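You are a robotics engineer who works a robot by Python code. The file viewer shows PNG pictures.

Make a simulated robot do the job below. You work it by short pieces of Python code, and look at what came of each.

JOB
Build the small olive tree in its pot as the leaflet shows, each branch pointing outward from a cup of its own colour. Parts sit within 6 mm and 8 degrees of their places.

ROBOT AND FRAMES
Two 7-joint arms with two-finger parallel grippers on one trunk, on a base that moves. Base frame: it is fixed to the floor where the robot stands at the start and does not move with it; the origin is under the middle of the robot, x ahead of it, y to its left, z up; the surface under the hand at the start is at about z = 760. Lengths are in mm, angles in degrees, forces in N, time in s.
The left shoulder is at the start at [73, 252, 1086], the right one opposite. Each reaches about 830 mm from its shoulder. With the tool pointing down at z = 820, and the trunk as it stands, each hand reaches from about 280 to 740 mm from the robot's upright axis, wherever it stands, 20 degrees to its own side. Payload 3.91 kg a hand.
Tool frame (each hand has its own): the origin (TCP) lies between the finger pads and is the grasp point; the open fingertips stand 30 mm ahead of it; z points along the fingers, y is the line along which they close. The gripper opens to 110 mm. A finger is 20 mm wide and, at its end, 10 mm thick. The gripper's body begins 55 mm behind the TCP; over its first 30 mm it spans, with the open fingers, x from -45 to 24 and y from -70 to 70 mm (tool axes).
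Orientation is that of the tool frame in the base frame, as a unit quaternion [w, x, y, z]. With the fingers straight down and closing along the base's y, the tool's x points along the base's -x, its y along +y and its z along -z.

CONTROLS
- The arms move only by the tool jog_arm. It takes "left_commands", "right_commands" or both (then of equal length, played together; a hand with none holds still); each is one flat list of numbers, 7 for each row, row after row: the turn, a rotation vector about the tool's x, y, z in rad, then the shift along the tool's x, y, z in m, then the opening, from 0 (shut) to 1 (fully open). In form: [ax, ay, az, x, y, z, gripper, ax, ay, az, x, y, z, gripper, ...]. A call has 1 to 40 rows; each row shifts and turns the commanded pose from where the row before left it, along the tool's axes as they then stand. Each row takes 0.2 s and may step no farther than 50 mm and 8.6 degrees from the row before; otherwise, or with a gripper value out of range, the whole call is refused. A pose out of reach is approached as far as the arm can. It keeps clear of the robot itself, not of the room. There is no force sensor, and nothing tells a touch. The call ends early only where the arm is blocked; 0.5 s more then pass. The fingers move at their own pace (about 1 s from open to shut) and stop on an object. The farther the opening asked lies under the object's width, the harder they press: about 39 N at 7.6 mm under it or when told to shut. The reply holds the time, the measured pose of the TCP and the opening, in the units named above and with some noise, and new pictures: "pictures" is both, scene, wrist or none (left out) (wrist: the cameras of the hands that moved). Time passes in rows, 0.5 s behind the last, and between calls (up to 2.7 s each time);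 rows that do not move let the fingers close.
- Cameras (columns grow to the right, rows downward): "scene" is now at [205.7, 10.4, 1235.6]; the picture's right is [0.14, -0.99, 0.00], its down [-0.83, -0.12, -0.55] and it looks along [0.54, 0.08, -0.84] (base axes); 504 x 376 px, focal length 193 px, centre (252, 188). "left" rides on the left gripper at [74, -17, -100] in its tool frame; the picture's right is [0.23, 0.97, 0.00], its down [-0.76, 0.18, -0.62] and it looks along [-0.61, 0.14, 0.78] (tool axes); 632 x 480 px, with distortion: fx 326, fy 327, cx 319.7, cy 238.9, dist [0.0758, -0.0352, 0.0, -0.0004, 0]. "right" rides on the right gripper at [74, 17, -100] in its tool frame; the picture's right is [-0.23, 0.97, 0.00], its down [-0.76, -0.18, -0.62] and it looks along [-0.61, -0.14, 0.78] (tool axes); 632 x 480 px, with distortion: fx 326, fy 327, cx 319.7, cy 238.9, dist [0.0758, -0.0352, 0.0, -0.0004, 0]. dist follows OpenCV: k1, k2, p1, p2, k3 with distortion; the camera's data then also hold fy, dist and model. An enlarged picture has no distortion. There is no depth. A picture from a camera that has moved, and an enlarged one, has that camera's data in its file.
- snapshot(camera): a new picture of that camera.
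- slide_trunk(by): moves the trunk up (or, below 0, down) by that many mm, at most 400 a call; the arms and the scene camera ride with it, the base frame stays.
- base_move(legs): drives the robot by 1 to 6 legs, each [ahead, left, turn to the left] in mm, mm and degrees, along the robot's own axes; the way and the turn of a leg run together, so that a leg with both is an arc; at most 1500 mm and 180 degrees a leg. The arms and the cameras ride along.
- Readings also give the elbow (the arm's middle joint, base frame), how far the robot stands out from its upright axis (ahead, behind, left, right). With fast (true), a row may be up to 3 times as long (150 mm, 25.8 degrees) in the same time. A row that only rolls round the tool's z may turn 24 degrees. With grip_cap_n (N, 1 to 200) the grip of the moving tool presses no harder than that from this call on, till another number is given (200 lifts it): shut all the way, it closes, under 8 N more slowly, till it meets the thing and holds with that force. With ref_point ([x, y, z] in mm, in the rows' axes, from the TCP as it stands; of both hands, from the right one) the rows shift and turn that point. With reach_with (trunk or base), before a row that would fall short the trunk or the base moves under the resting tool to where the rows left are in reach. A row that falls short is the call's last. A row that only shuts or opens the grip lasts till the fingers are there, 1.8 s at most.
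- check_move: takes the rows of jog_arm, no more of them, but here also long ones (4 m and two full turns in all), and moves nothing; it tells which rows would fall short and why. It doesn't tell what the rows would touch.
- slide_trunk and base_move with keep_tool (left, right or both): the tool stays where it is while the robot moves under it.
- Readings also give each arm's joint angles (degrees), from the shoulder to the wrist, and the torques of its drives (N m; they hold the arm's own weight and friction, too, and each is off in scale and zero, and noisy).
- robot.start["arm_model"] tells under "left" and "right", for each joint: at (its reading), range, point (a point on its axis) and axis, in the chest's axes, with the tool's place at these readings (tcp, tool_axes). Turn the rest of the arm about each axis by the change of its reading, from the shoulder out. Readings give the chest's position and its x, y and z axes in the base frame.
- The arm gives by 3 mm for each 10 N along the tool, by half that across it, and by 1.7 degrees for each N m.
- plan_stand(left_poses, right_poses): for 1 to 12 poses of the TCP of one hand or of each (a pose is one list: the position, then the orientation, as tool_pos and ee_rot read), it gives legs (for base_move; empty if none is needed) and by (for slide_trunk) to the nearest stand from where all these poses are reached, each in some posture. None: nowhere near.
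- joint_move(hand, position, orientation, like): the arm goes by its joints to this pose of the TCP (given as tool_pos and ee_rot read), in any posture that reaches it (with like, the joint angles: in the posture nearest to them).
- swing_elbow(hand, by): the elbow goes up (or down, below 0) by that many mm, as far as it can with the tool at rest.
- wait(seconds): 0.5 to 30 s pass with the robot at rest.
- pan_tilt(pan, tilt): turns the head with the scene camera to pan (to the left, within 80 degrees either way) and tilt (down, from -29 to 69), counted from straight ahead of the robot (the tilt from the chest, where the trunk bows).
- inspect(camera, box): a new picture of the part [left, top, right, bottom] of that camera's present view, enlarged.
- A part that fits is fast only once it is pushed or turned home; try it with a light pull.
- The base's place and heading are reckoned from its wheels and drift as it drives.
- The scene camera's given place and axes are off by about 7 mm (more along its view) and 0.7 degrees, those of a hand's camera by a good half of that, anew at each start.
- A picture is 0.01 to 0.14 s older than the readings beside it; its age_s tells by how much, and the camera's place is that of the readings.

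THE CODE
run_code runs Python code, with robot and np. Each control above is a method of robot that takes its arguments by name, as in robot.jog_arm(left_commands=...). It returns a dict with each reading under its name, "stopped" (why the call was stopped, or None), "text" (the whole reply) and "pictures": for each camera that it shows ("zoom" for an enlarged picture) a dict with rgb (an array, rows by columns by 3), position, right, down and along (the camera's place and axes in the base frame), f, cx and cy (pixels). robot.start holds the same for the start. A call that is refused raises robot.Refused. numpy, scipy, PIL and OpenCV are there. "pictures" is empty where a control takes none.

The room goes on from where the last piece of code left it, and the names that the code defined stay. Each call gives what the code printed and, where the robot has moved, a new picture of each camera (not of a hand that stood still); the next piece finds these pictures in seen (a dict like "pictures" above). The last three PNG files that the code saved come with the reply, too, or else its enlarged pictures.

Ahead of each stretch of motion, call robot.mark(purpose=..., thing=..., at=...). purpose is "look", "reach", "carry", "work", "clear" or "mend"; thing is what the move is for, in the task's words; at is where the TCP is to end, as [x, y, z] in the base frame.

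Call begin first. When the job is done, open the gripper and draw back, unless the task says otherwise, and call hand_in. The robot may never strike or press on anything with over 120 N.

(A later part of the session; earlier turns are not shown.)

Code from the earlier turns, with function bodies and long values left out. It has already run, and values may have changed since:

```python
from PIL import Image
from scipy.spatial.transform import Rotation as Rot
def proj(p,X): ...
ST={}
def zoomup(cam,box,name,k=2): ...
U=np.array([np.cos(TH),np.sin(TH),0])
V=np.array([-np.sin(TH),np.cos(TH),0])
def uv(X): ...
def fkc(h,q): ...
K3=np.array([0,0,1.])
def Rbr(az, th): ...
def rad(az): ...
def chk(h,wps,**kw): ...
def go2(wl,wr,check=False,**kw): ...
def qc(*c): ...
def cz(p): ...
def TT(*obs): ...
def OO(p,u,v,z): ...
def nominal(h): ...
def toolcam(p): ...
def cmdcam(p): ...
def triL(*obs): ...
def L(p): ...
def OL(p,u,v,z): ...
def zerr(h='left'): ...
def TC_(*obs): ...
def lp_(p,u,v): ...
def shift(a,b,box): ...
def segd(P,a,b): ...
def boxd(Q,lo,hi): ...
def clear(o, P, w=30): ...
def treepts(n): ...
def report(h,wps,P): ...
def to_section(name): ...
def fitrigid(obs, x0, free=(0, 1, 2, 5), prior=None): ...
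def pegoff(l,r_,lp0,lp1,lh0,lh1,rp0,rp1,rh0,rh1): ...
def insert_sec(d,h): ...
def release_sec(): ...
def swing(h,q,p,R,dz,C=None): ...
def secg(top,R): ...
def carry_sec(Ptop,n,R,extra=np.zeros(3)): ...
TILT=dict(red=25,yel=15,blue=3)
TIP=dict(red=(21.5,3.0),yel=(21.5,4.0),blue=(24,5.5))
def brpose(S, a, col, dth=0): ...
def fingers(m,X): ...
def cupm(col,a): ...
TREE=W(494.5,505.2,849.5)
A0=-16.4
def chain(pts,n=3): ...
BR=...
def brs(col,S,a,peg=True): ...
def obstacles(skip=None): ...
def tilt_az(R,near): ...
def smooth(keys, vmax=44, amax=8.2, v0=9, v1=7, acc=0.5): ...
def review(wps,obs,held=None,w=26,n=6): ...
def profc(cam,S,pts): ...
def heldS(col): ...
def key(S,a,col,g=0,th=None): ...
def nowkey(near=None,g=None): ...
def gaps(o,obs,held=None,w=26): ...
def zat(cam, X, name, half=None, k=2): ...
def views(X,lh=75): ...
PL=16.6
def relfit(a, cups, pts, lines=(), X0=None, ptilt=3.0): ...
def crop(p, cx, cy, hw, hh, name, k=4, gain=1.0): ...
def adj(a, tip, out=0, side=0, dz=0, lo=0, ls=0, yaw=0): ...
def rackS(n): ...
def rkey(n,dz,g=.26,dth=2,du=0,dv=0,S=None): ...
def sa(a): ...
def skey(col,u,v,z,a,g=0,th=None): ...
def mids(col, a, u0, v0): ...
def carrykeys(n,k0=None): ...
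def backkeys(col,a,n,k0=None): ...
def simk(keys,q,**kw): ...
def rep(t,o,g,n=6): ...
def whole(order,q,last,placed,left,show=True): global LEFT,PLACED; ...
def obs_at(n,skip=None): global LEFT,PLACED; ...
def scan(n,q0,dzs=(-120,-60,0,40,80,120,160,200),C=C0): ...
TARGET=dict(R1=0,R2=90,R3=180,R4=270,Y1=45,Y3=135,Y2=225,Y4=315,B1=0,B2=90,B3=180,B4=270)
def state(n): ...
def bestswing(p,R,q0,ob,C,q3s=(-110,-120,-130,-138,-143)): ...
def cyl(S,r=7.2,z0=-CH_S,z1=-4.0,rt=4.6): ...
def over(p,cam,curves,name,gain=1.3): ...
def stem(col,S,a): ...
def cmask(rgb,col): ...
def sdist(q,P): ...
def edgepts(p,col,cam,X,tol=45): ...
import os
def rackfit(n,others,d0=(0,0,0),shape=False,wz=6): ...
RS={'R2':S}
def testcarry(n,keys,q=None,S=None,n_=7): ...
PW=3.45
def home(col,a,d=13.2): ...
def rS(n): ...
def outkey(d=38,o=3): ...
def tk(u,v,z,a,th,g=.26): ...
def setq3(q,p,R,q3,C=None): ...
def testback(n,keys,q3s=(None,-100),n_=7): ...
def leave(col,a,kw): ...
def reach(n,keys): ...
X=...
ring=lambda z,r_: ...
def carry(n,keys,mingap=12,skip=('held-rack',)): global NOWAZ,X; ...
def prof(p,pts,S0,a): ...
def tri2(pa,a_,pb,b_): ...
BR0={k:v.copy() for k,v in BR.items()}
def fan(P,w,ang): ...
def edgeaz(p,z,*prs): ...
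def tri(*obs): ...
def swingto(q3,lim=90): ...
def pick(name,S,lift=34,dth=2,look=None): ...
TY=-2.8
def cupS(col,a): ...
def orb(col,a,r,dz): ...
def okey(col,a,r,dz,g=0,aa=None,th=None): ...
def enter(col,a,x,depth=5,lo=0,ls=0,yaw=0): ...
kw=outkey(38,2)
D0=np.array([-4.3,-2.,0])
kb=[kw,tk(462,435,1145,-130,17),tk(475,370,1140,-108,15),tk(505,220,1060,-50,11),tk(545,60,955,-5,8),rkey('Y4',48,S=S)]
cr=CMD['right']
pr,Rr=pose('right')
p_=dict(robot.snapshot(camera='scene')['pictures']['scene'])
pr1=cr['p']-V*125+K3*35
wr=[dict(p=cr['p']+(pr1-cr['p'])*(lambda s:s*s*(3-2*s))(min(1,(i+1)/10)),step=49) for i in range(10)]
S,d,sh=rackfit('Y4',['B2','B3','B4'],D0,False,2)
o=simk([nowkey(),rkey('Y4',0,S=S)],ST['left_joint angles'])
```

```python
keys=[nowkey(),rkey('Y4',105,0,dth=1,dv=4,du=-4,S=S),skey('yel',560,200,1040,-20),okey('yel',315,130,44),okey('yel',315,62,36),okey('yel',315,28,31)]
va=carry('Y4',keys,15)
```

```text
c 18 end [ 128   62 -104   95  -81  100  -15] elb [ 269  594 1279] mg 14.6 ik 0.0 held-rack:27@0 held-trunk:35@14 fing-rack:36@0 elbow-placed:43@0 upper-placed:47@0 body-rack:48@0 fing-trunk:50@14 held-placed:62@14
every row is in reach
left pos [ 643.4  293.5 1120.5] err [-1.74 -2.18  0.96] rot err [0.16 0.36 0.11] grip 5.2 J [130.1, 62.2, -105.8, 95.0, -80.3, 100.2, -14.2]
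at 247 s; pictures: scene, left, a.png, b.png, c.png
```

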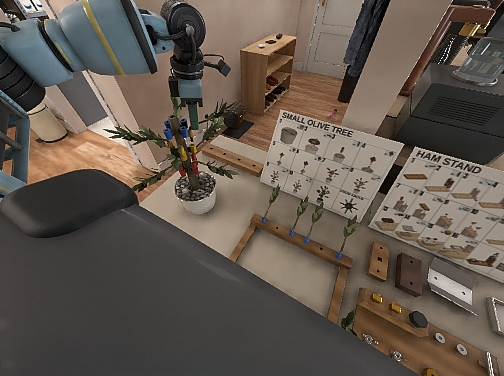

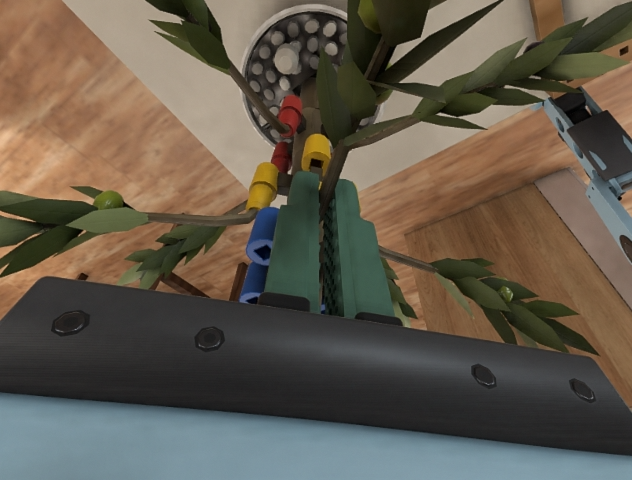

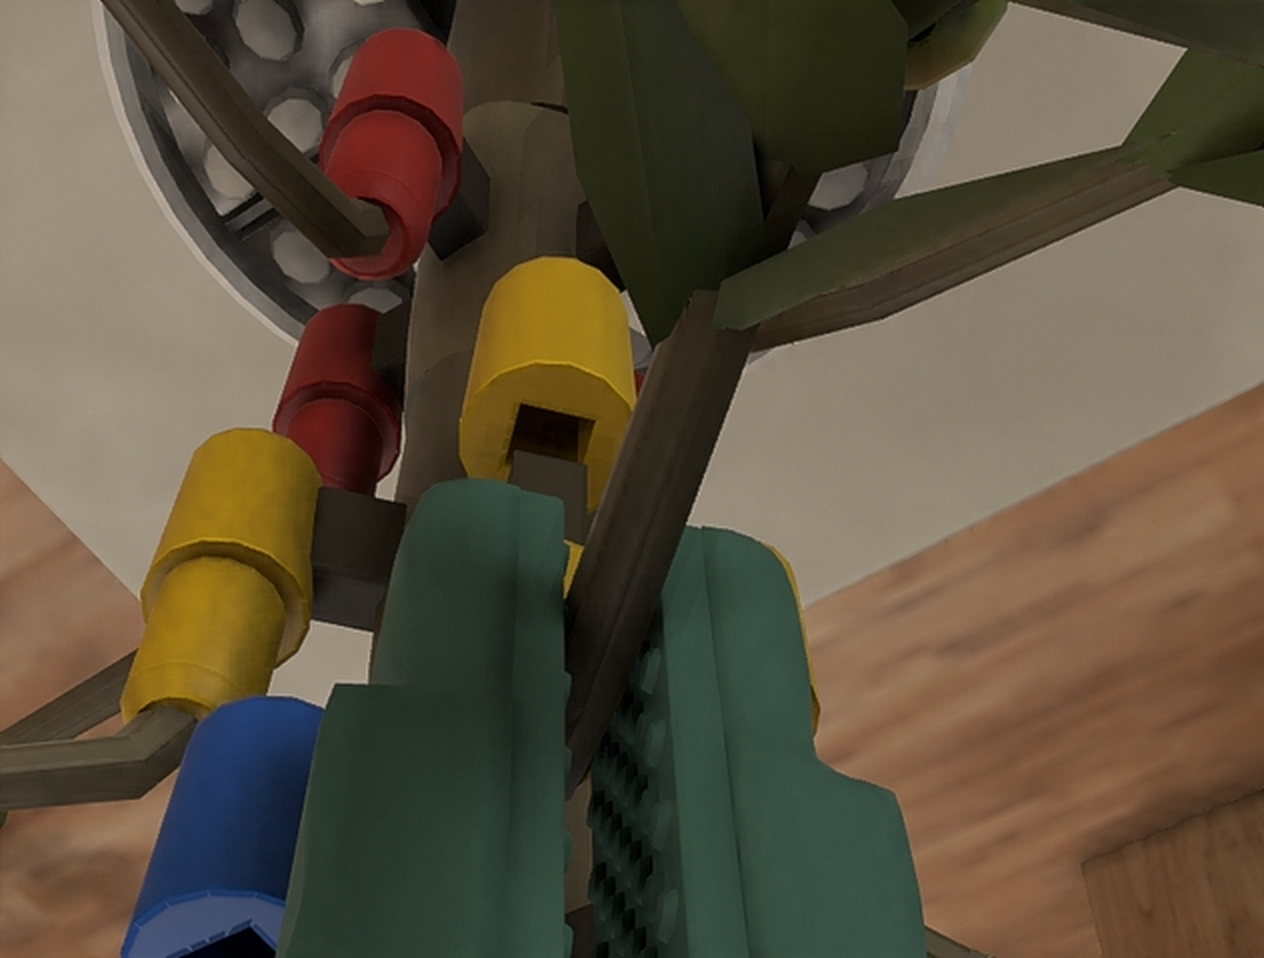

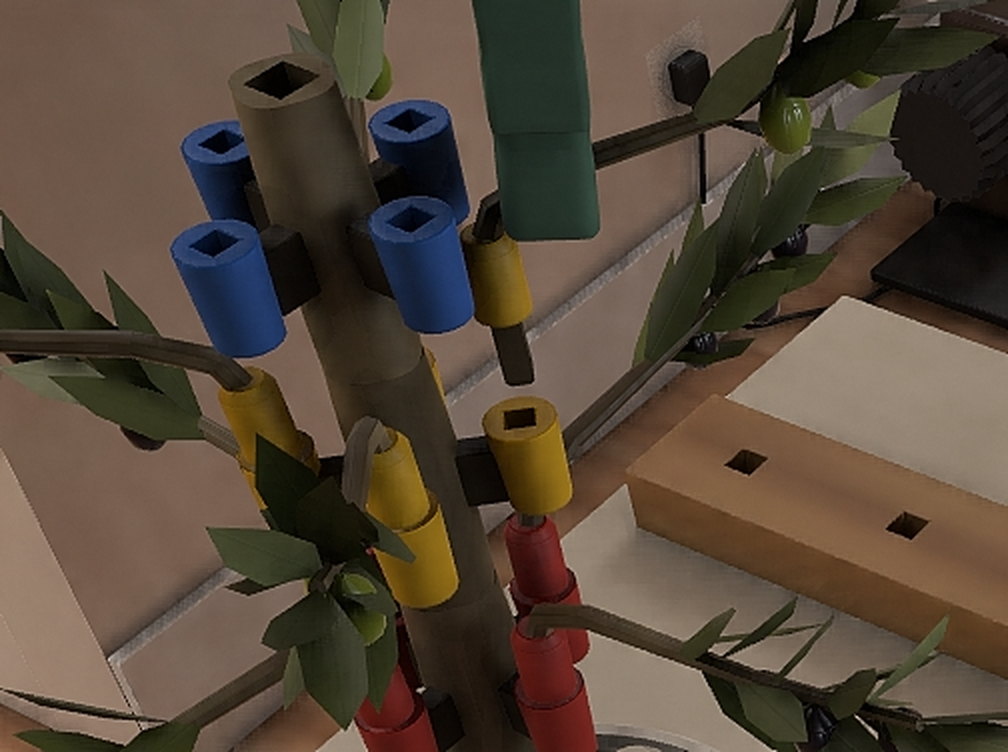

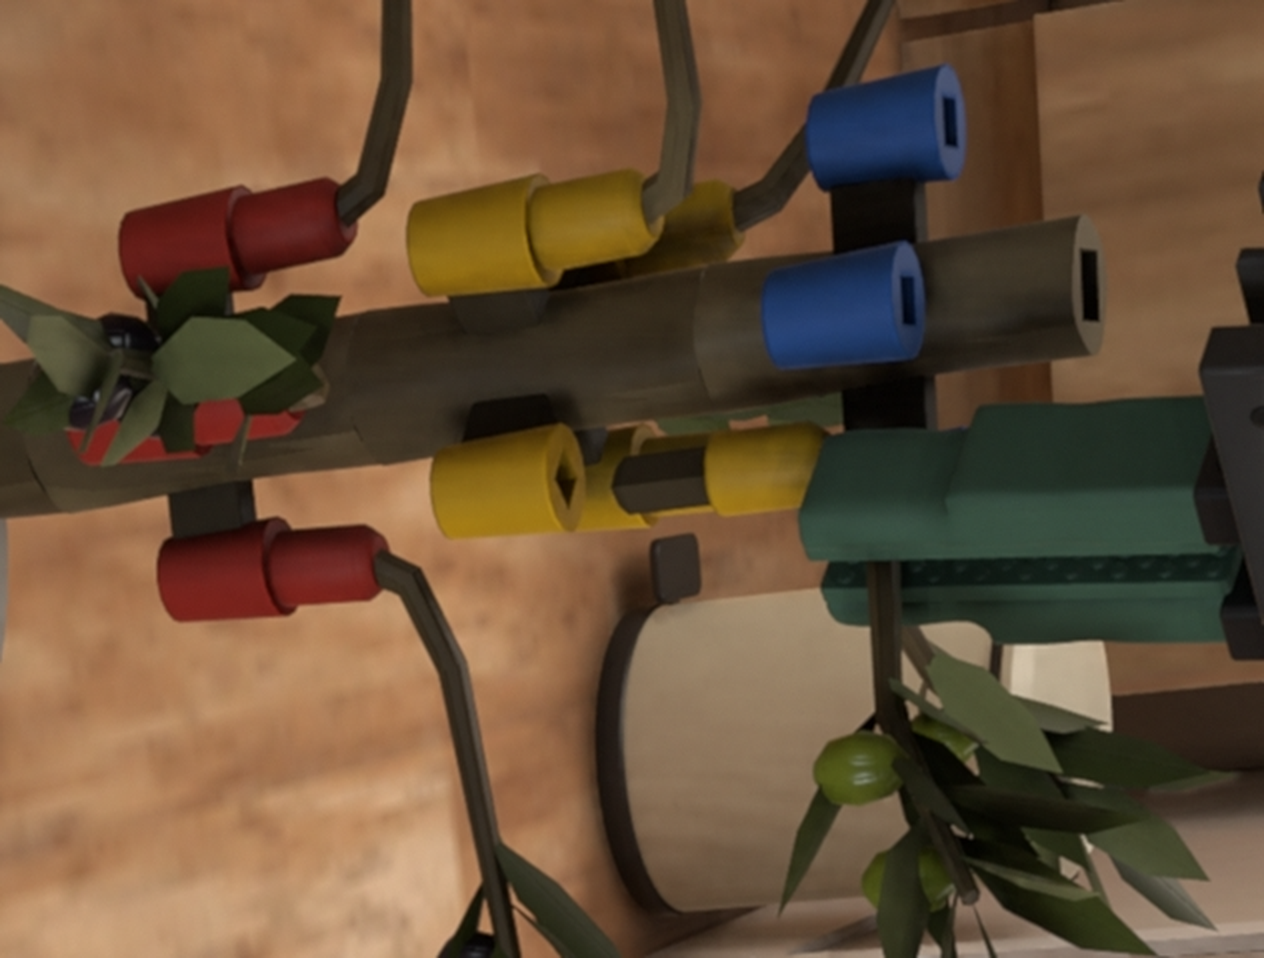

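```python
crop(va[0],550,450,80,80,'a.png',6,2.4);crop(va[1],520,380,60,60,'b.png',8,2.4);crop(va[2],640,480,110,60,'c.png',5,2.0)
```

```text
at 247 s; pictures: a.png, b.png, c.png
```

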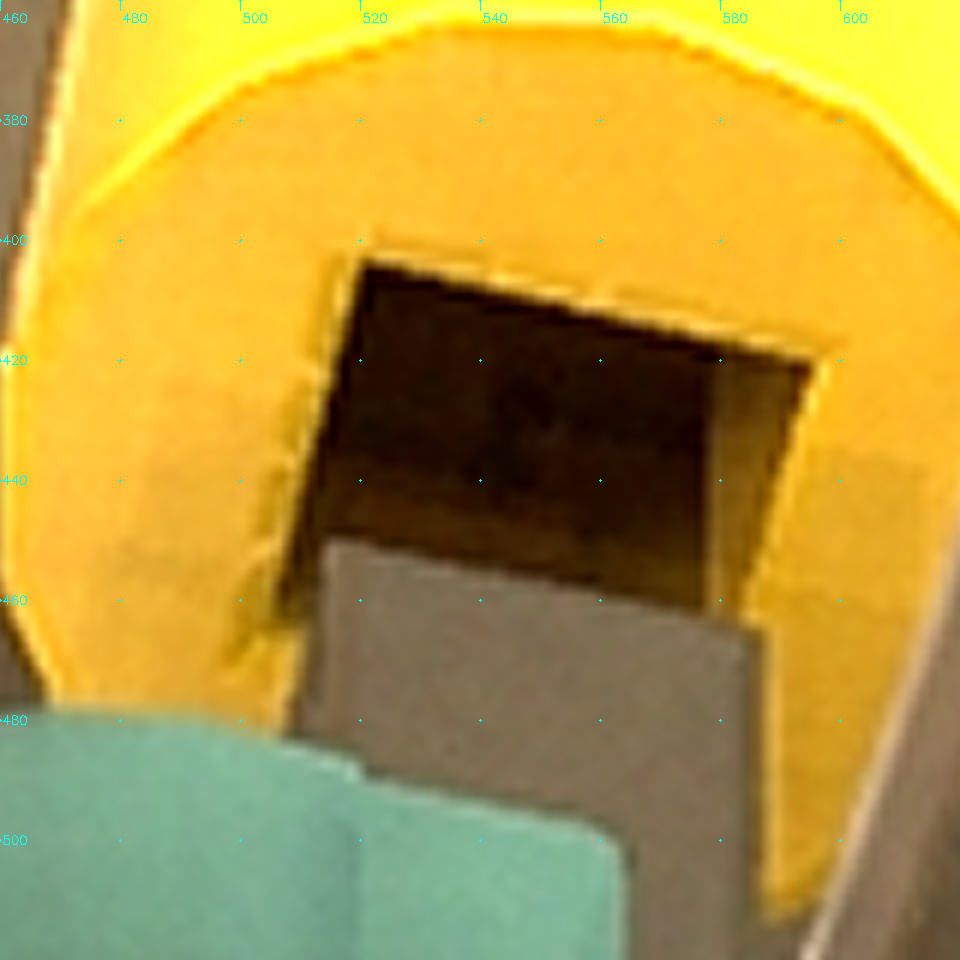

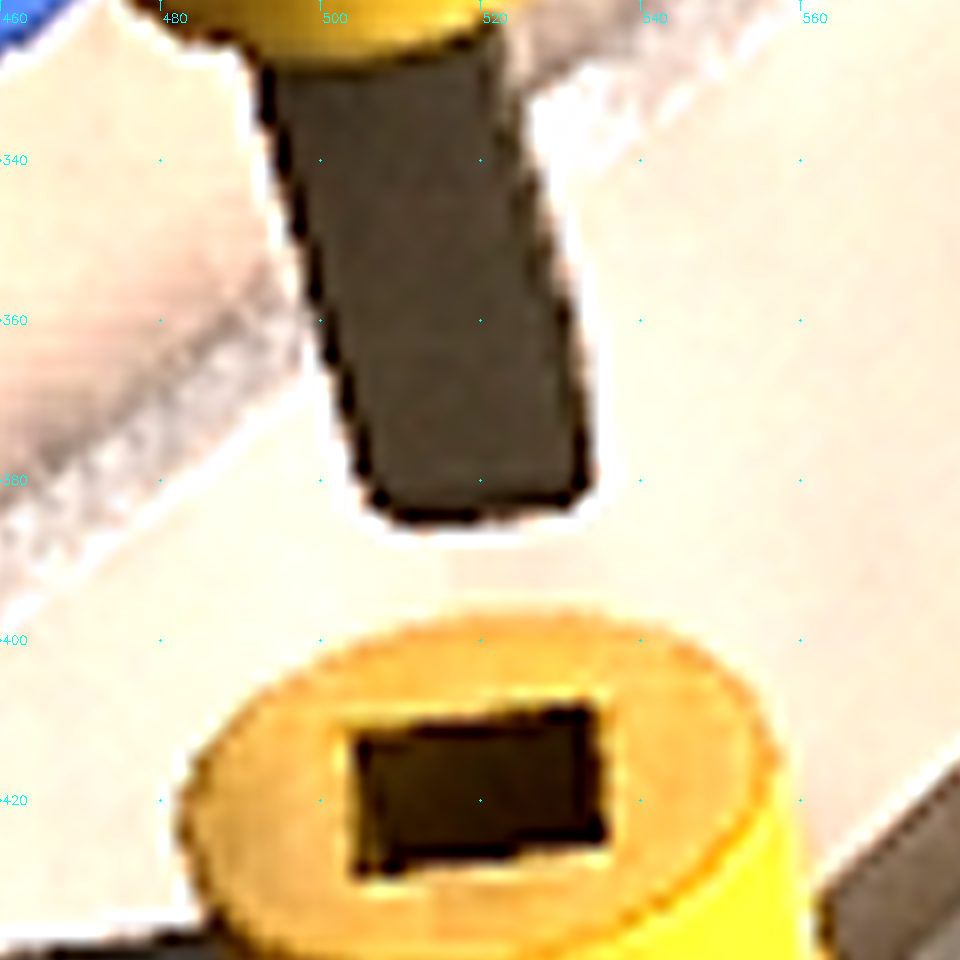

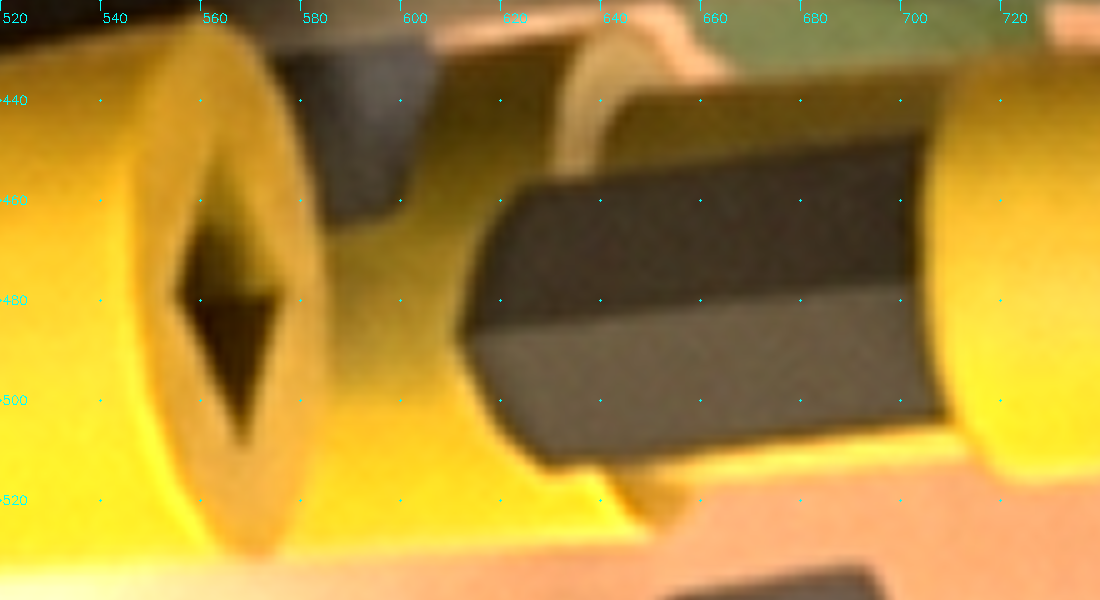

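```python
x,H=relfit(A0+313,[(va[0],550.6,444),(va[1],*qc((503.5,411.5),(534.5,407.5),(536,425.5),(504.5,430))),(va[2],*qc((564,449),(576.5,479.5),(568.5,510),(554.5,479)))],
 [(va[0],(PW,PW,-PL),513.5,449.5),(va[0],(PW,-PW,-PL),587.5,464.5),(va[1],(-PW,-PW,-PL),505,381.5),(va[1],(PW,-PW,-PL),534.5,379.5),(va[2],(-PW,-PW,-PL),624,456.5),(va[2],(PW,PW,-PL),629,515)],
 [(va[1],510,340),(va[2],700,475.7)],X0=X)
if abs(x[0])<5 and abs(x[1])<4 and 11<x[2]<19 and max(x[3:5]**2)<9: vb=enter('yel',315,x,lo=-np.clip(x[3],-1.5,1.5)*.6,ls=-np.clip(x[4],-1.5,1.5)*.5,yaw=-.3)
```

```text
cup [ 514.92  486.32 1034.57] | peg out 2.60 side 0.97 up 12.37 | lean out 0.2 side 1.0 yaw 0.1 sd [0.14 0.14 0.15 1.27 1.36 1.19] res [ 0.7  0.4 -0.2  0.3  0.2  2.  -0.3  0.4  0.5  0.7  0.8  0.3 -0.2  0.6]
left pos [ 642.2  297.6 1103.6] err [-1.33 -0.36  1.39] rot err [0.08 0.23 0.02] grip 5.2 J [128.4, 63.1, -106.0, 95.8, -81.1, 98.4, -14.7]
zerr 1.3933059904532001
at 248 s; pictures: scene, left, a.png, b.png, c.png
```

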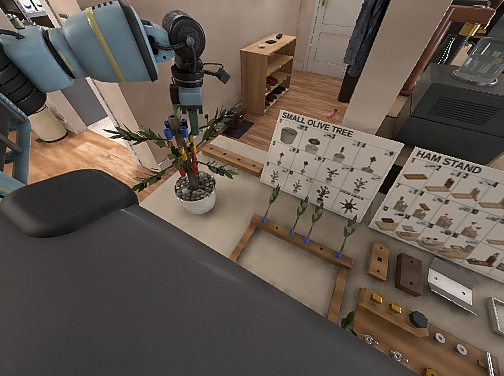

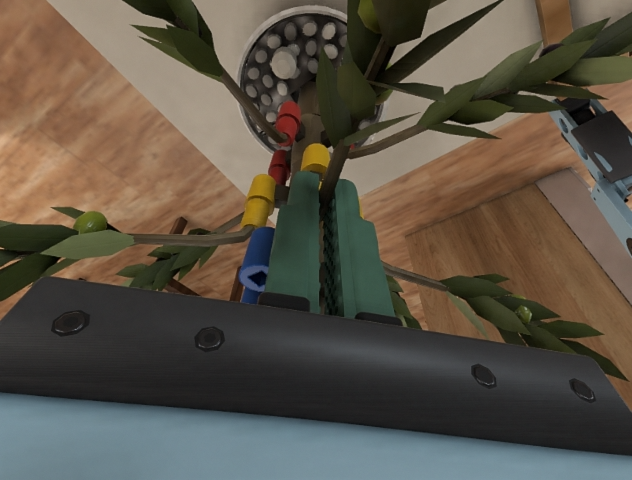

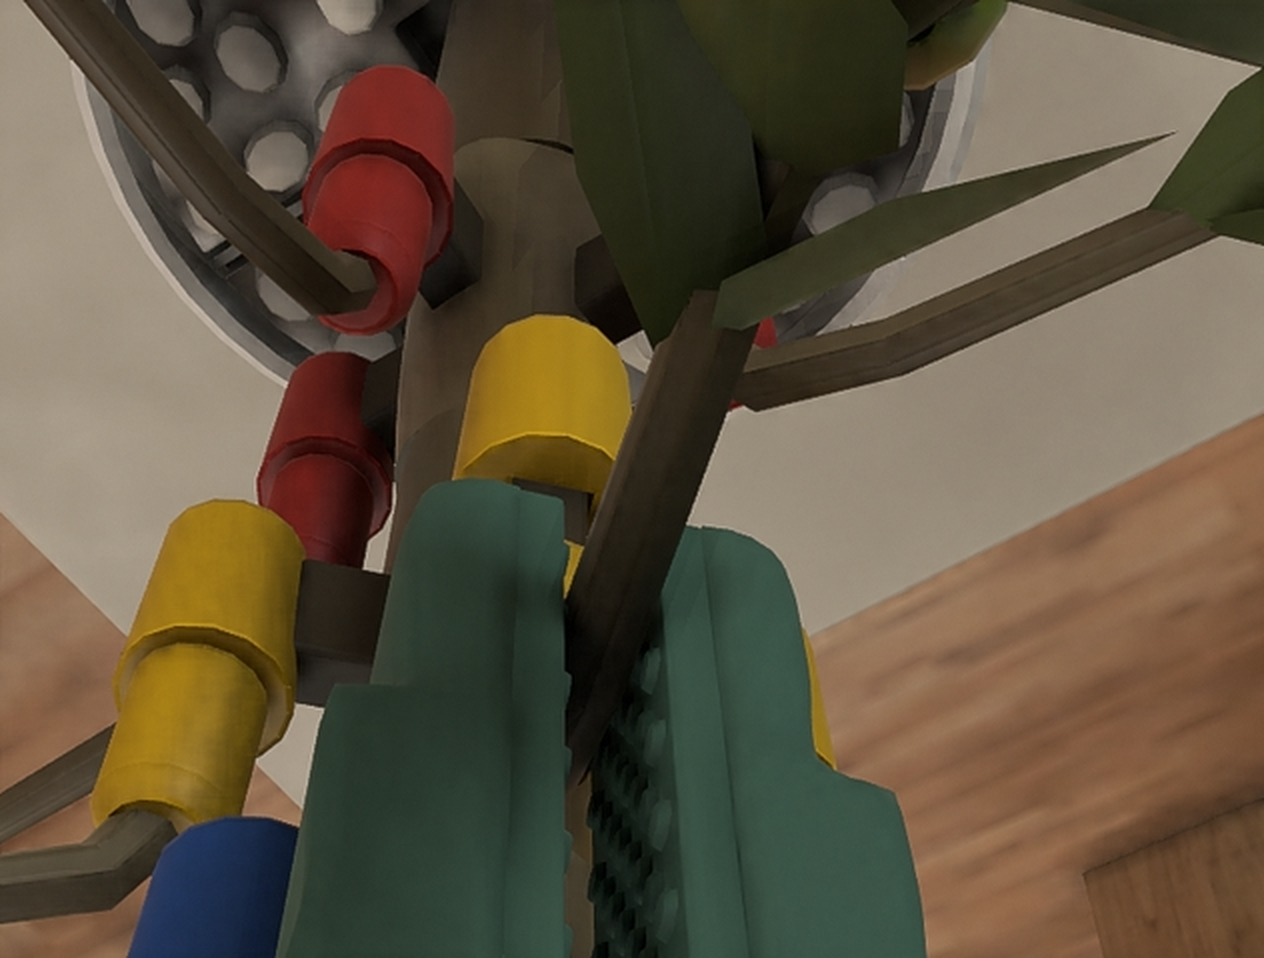

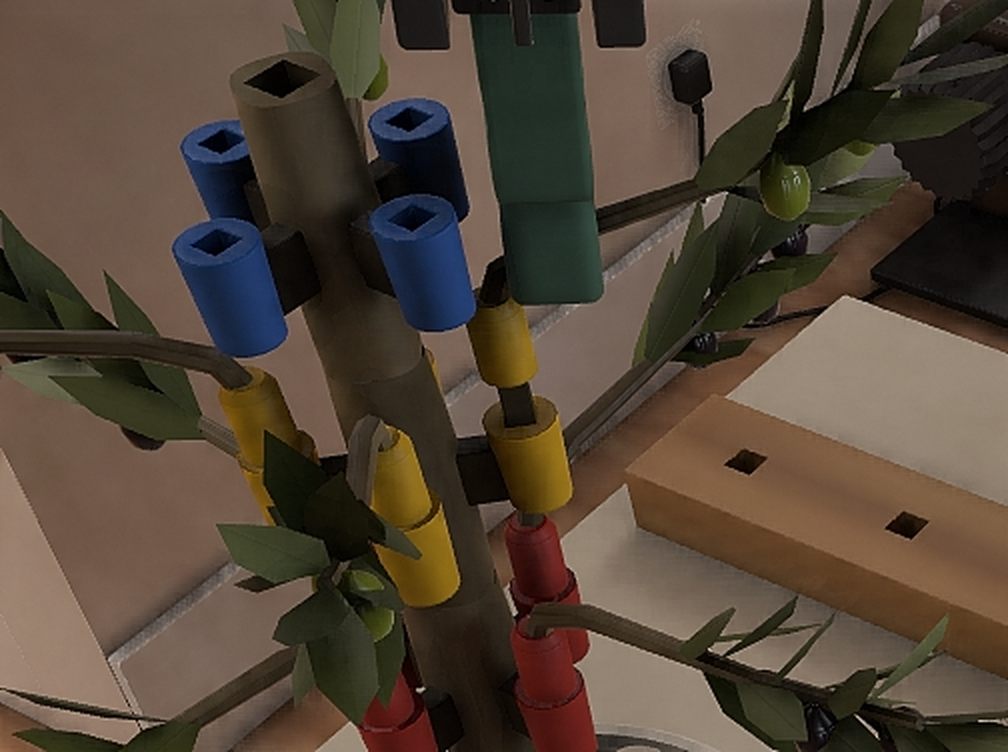

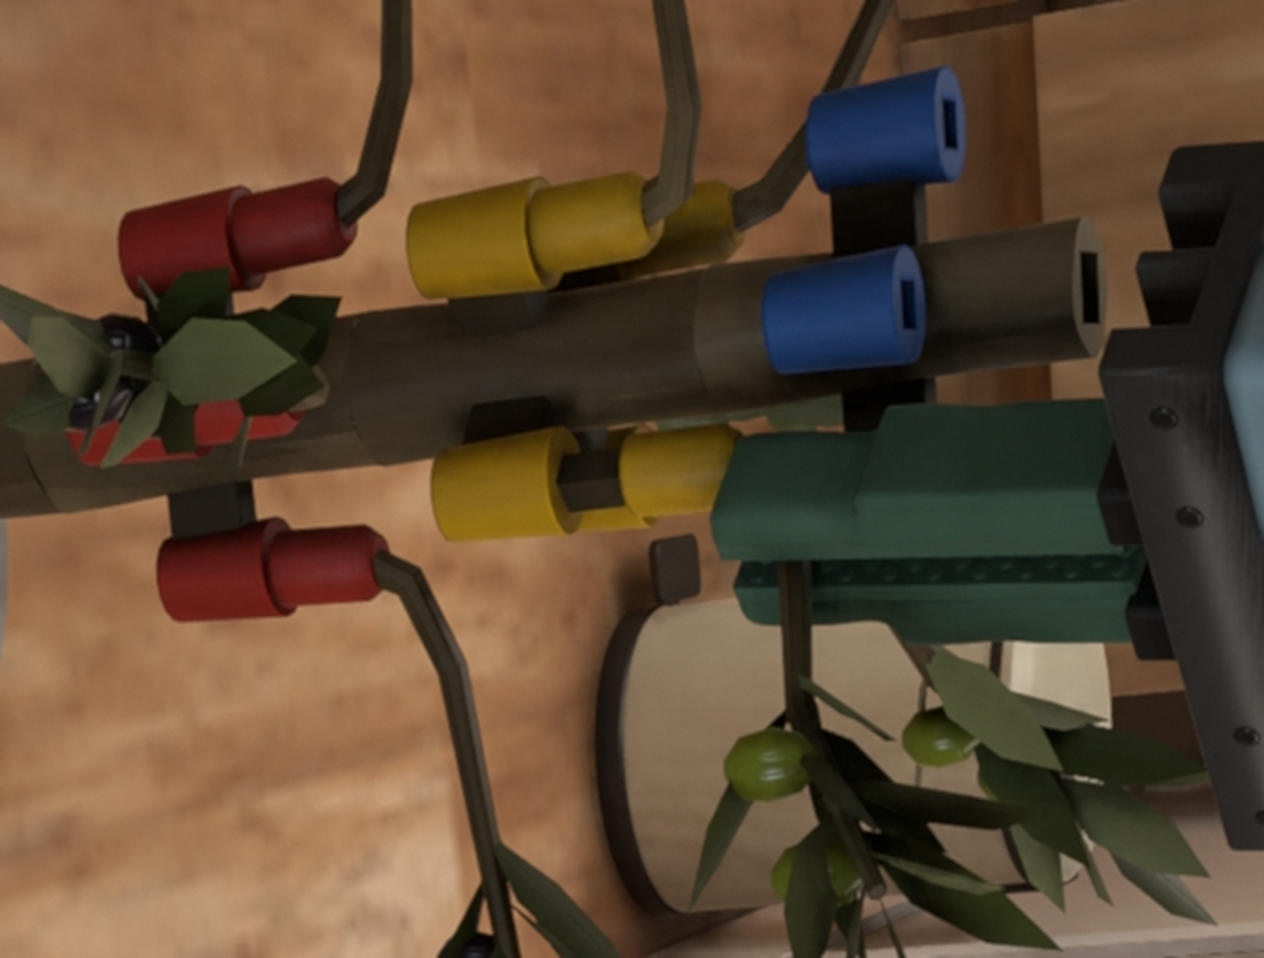

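```python
vc=home('yel',315,13.0)
zf=zoomup('scene',[90,70,290,220],'a.png')
```

```text
left pos [ 640.7  296.5 1090.6] err [-2.83 -1.46  1.39] rot err [0.08 0.23 0.02] grip 5.2 J [127.1, 63.6, -106.3, 96.6, -81.9, 97.0, -14.4]
zerr 1.3933059904532001 1.3933059904532001
at 249 s; pictures: scene, left, b.png, c.png, a.png
```

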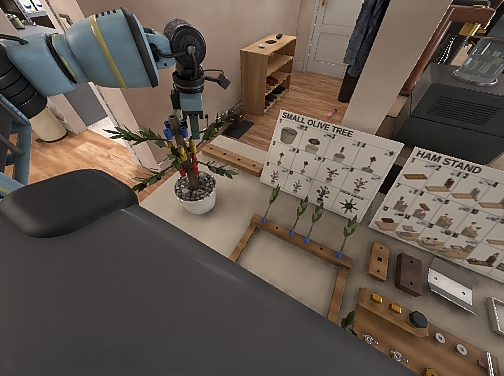

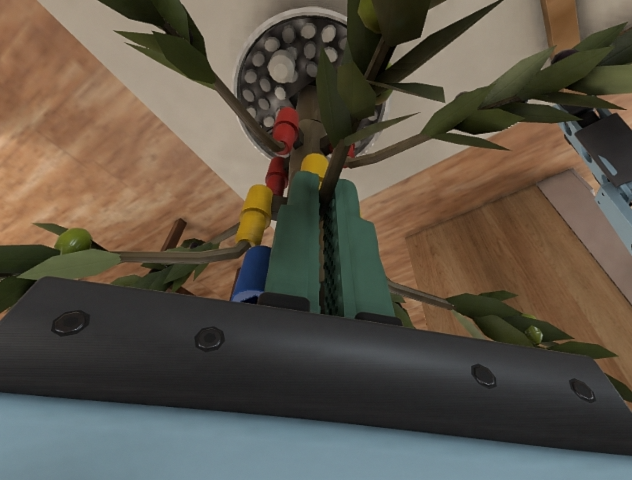

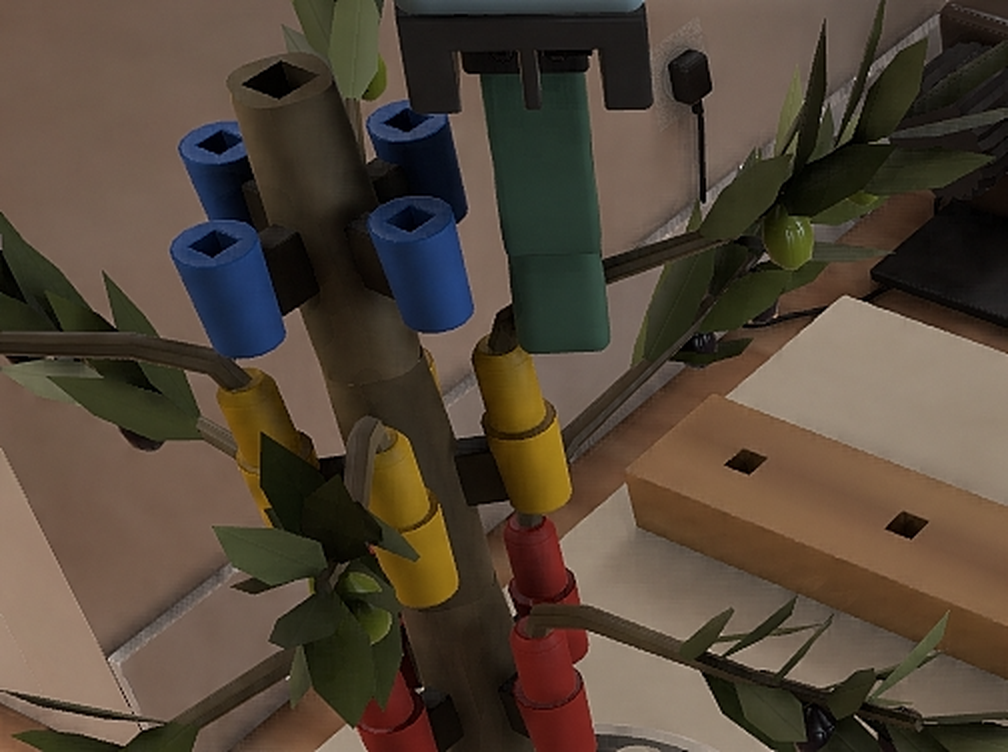

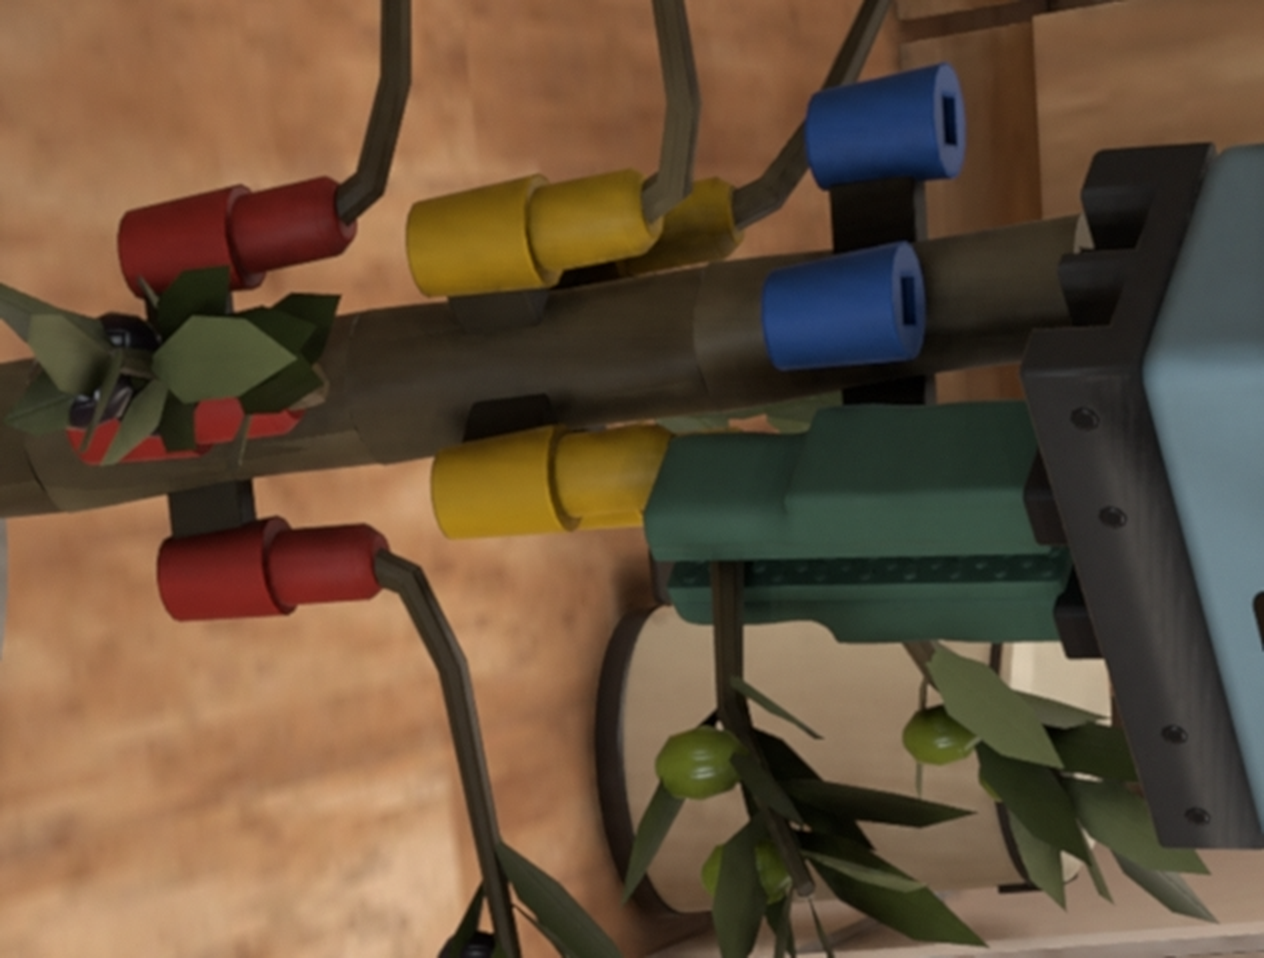

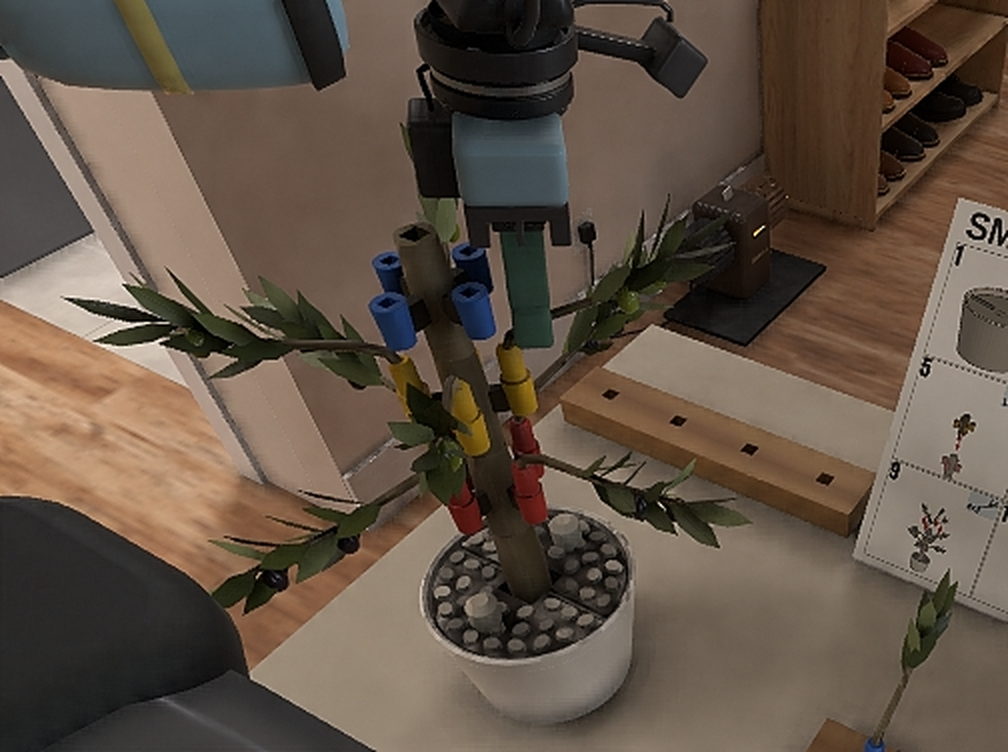

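```python
print('135',np.array(prof(zf,[(123,284),(167,268),(64,297),(97,344),(148,370),(215,378)],cupS('yel',135),A0+133)))
print('315',np.array(prof(zf,[(668,196),(640,212),(728,245),(735,218),(715,272)],cupS('yel',315),A0+313)))
C0=(np.array(ST['chest position']),np.array(ST['chest axes']).T)
q=np.array(ST['left_joint angles']);t,Rt,P_,ax=fkc('left',q);Pw=C0[0]+P_@C0[1].T;axw=ax@C0[1].T
print(uv(Pw[3]),uv(ST['left_elbow']),axw[3])
robot.snapshot(camera='right')
def circ(c,a,r_,n=36):
    e1=np.cross(a,K3+.01);e1/=np.linalg.norm(e1);e2=np.cross(a,e1);t=np.linspace(0,2*np.pi,n);return c+r_*(np.cos(t)[:,None]*e1+np.sin(t)[:,None]*e2)
zr=zoomup('right',[300,0,560,197],'t.png');el=np.array(ST['left_elbow']);d=(Pw[4]-Pw[5])/np.linalg.norm(Pw[4]-Pw[5])
over(zr,cz(zr),[circ(el+axw[3]*s,axw[3],56) for s in(-60,60)]+[circ(Pw[5]+d*s,d,r_) for s,r_ in((70,62),(90,66),(150,58),(180,48),(205,38))],'a.png');os.remove('t.png')
```

```text
135 [[112.2  64.8]
 [ 89.4  70.4]
 [140.5  61.7]
 [139.7  34.1]
 [124.6  15.1]
 [ 95.8   4.9]]
315 [[101.7  78.5]
 [ 86.   71.5]
 [131.8  46.4]
 [136.7  61.8]
 [123.4  30.8]]
[ 266.43  597.58 1270.13] [ 264.48  596.07 1271.8 ] [ 0.13  0.09 -0.99]
at 249 s; pictures: a.png
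```

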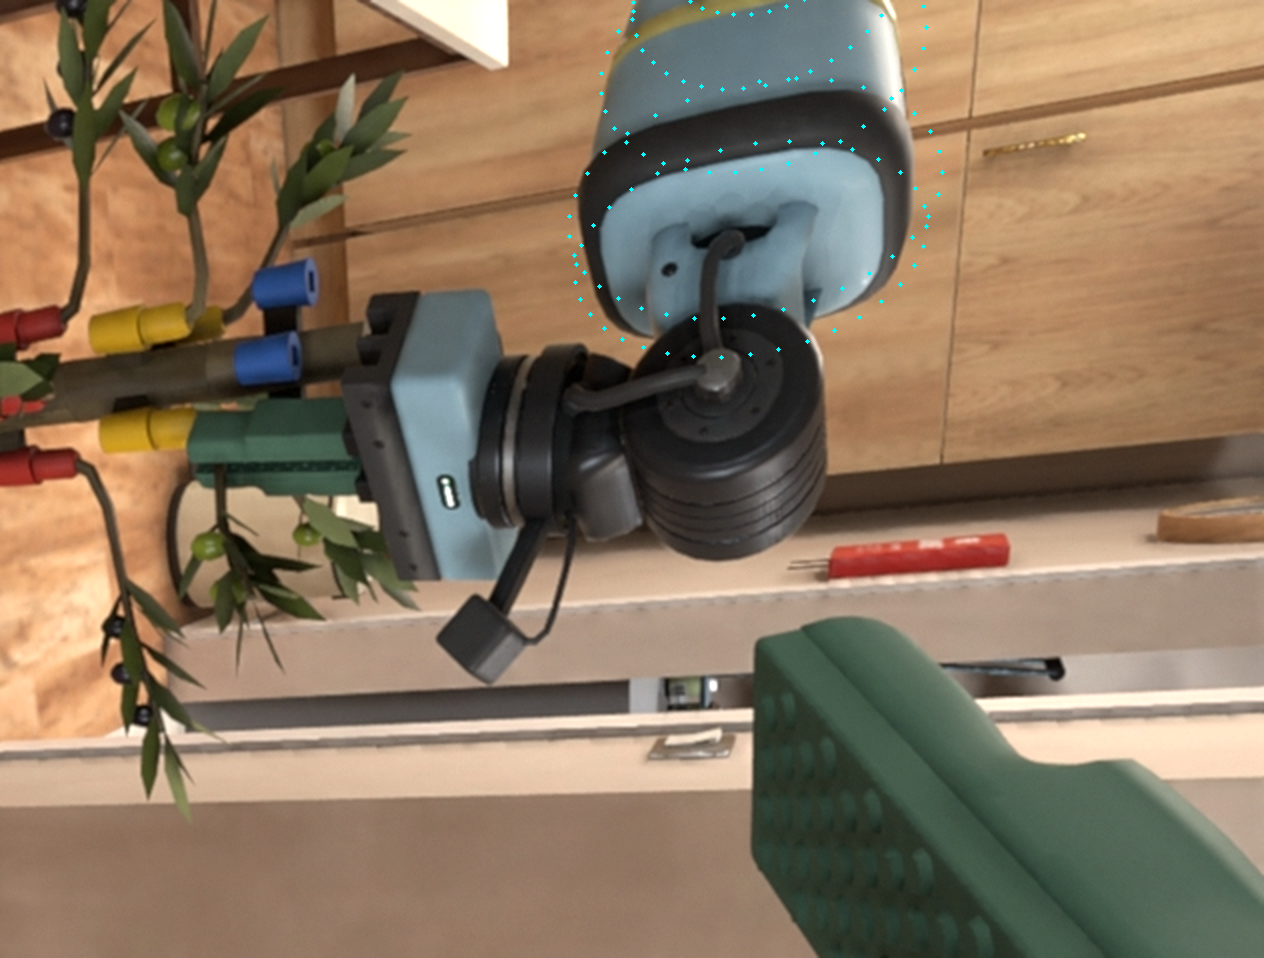

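```python
def gaps(o,obs,held=None,w=26):
    best={}
    for i,(q,e,m_,pts,p,R) in enumerate(o):
        wr_,el=pts[5],pts[3];d=(pts[4]-wr_)/np.linalg.norm(pts[4]-wr_)
        du=el-pts[1];Lu=np.linalg.norm(du);du/=Lu;ea=np.cross(du,wr_-el);ea/=np.linalg.norm(ea);eb=np.cross(ea,du);fb=np.cross(ea,d)
        if held is not None: H=p+R.apply(held[:,:3])
        for nm,Sx in obs.items():
            P=Sx[:,:3];rr=Sx[:,3];Q=R.inv().apply(P-p);s=(P-wr_)@d;ra=np.linalg.norm(P-wr_-s[:,None]*d,axis=1)
            ss=np.arange(70,290,10.);rs=np.interp(ss,[70,90,150,180,205,230,290],[62,66,58,48,38,46,46])
            fore=np.hypot(np.maximum(ra[:,None]-rs,0),np.maximum(np.abs(s[:,None]-ss)-5,0)).min(1)
            fore=np.minimum(fore,boxd(np.c_[s,(P-wr_)@ea,(P-wr_)@fb],[215,-50,-45],[300,50,45]))
            h=(P-el)@ea;rho=np.linalg.norm(P-el-h[:,None]*ea,axis=1);a_,b_=rho-57,np.abs(h)-63
            elb=np.hypot(np.maximum(a_,0),np.maximum(b_,0))+np.minimum(np.maximum(a_,b_),0)
            g=dict(wrist=np.linalg.norm(P-wr_,axis=1)-60,fore=np.minimum(fore,segd(P,wr_,wr_+d*70)-40),elbow=elb,upper=boxd(np.c_[(P-pts[1])@du,h,(P-el)@eb],[0,-63,-55],[Lu,63,55]),
              cam=np.linalg.norm(Q-[84,-19,-112],axis=1)-32,body=np.minimum(np.minimum(boxd(Q,[-25,-72,-110],[24.5,71,-56]),boxd(Q,[-47,-25,-120],[0,25,-72])),segd(Q,np.array([0,0,-110.]),np.array([0,0,-150.]))-46),
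              fing=np.minimum(boxd(Q,[-10,-w/2-10,5],[10,w/2+10,30]),boxd(Q,[-12,-w/2-18,-55],[12,w/2+18,5])))
            if held is not None: g['held']=(np.linalg.norm(P[:,None]-H[None],axis=2)-held[:,3]).min(1)
            for k,v in g.items():
                v=(v-rr).min();kk=k+'-'+nm
                if kk not in best or v<best[kk][0]: best[kk]=(int(round(v)),i)
    return dict(sorted(best.items(),key=lambda kv:kv[1][0]))
BR['yel']=np.r_[BR0['yel'][:13],np.array([(64,26,12),(76,31,13),(76,48,9),(86,64,8),(99,71,9),(90,45,13),(90,20,13),(105,52,13),(108,30,13),(120,26,12),(128,40,12),(131,56,11)],float)]
def brs(col,S,a,peg=True,tree=None):
    B=BR[col] if peg else BR[col][3:];S=np.array(S,float)
    if np.linalg.norm((S-TREE)[:2])<40: a=a+TY
    return np.c_[S+B[:,:1]*rad(a)+B[:,1:2]*K3,B[:,2]]
ORDER=['R1','R2','R3','R4','Y1','Y3','Y2','Y4','B2','B1','B3','B4'];TARGET.update(B2=90,B1=0)
TILT['blue']=3;TIP['blue']=(21,5);ROLL=0
def brpose(S,a,col,dth=0):
    Rs=Rbr(a,dth)*Rbr(a,0).inv();er=rad(a);tip=TIP[col][0]*er+TIP[col][1]*K3;R=Rbr(a,TILT[col])
    if ROLL:
        c=21*er+12.9*K3;Q=Rot.from_rotvec(np.radians(ROLL)*(er*.936+K3*.352));tip=c+Q.apply(tip-c);R=Q*R
    R=Rs*R;return np.array(S)+Rs.apply(tip)-R.apply([0,0,30]),R
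D0=np.array([-4.8,-1.5,.3])
for du,dv,dz in((0,0,0),(0,0,38),(60,0,38),(60,-60,38)):
    C=(C0[0]+U*du+V*dv+K3*dz,C0[1]);print(du,dv,dz)
    for n,q0,rolls in(('B2',[96,16,-109,75,-90,69,61],(0,)),('B1',[96,31,-109,83,-92,69,55],(0,12,20,30,40))):
        for ROLL in rolls:
            p,R=brpose(rS(n),A0,'blue',2);ob={k_:v for k_,v in obs_at(n,n).items() if k_ in('trunk','placed','rack')};print('   ',n,ROLL,bestswing(p,R,q0,{k_:ob[k_] for k_ in('trunk','placed')},C,(-115,-120,-125,-130,-135,-140))[0])
ROLL=0
```

```text
0 0 0
    B2 0 -115:elb-8 -120:elb10 -125:elb28 -130:elb42 -135:for55 -140:for64
    B1 0 -115:for-13 -120:for-13 -125:for-13 -130:for-12 -135:for-7 -140:for-2
    B1 12 -115:elb-32 -120:elb-17 -125:elb-3 -130:for4 -135:for10 -140:for16
    B1 20 -115:elb-26 -120:elb-10 -125:elb6 -130:for16 -135:for23 -140:for31
    B1 30 -115:elb-23 -120:elb-5 -125:elb13 -130:for28 -135:for37 -140:for46
    B1 40 -115:elb-13 -120:elb2 -125:elb17 -130:elb32 -135:elb47 -140:for59
0 0 38
    B2 0 -115:elb5 -120:elb22 -125:elb39 -130:for50 -135:for58 -140:for66
    B1 0 -115:for-13 -120:for-13 -125:for-13 -130:for-8 -135:for-4 -140:for1
    B1 12 -115:elb-18 -120:for-4 -125:for1 -130:for7 -135:for13 -140:for18
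    B1 20 -115:elb-13 -120:elb3 -125:for12 -130:for20 -135:for26 -140:for33
    B1 30 -115:elb-9 -120:elb8 -125:for25 -130:for32 -135:for40 -140:for48
    B1 40 -115:elb0 -120:elb16 -125:elb30 -130:elb45 -135:for55 -140:for62
60 0 38
    B2 0 -115:elb9 -120:elb25 -125:for33 -130:for48 -135:for64 -140:for73
    B1 0 -115:for-13 -120:for-11 -125:for-6 -130:for-1 -135:for4 -140:for9
    B1 12 -115:upp-9 -120:upp0 -125:for7 -130:for13 -135:for19 -140:for25
    B1 20 -115:elb-8 -120:elb7 -125:for18 -130:for25 -135:for33 -140:for40
    B1 30 -115:elb-3 -120:elb13 -125:for28 -130:for34 -135:for48 -140:for57
    B1 40 -115:upp-2 -120:upp15 -125:upp32 -130:for45 -135:for60 -140:for69
60 -60 38
    B2 0 -115:elb13 -120:elb31 -125:for44 -130:for53 -135:for63 -140:for71
    B1 0 -115:for-13 -120:for-13 -125:for-11 -130:for-5 -135:for-1 -140:for4
    B1 12 -115:elb-11 -120:for-2 -125:for4 -130:for10 -135:for16 -140:for22
    B1 20 -115:elb-4 -120:for8 -125:for15 -130:for23 -135:for31 -140:for38
    B1 30 -115:elb1 -120:elb19 -125:for28 -130:for37 -135:for47 -140:for56
    B1 40 -115:upp4 -120:upp23 -125:elb39 -130:for53 -135:for62 -140:for71
at 249 s; pictures: none, as the robot has not moved
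```

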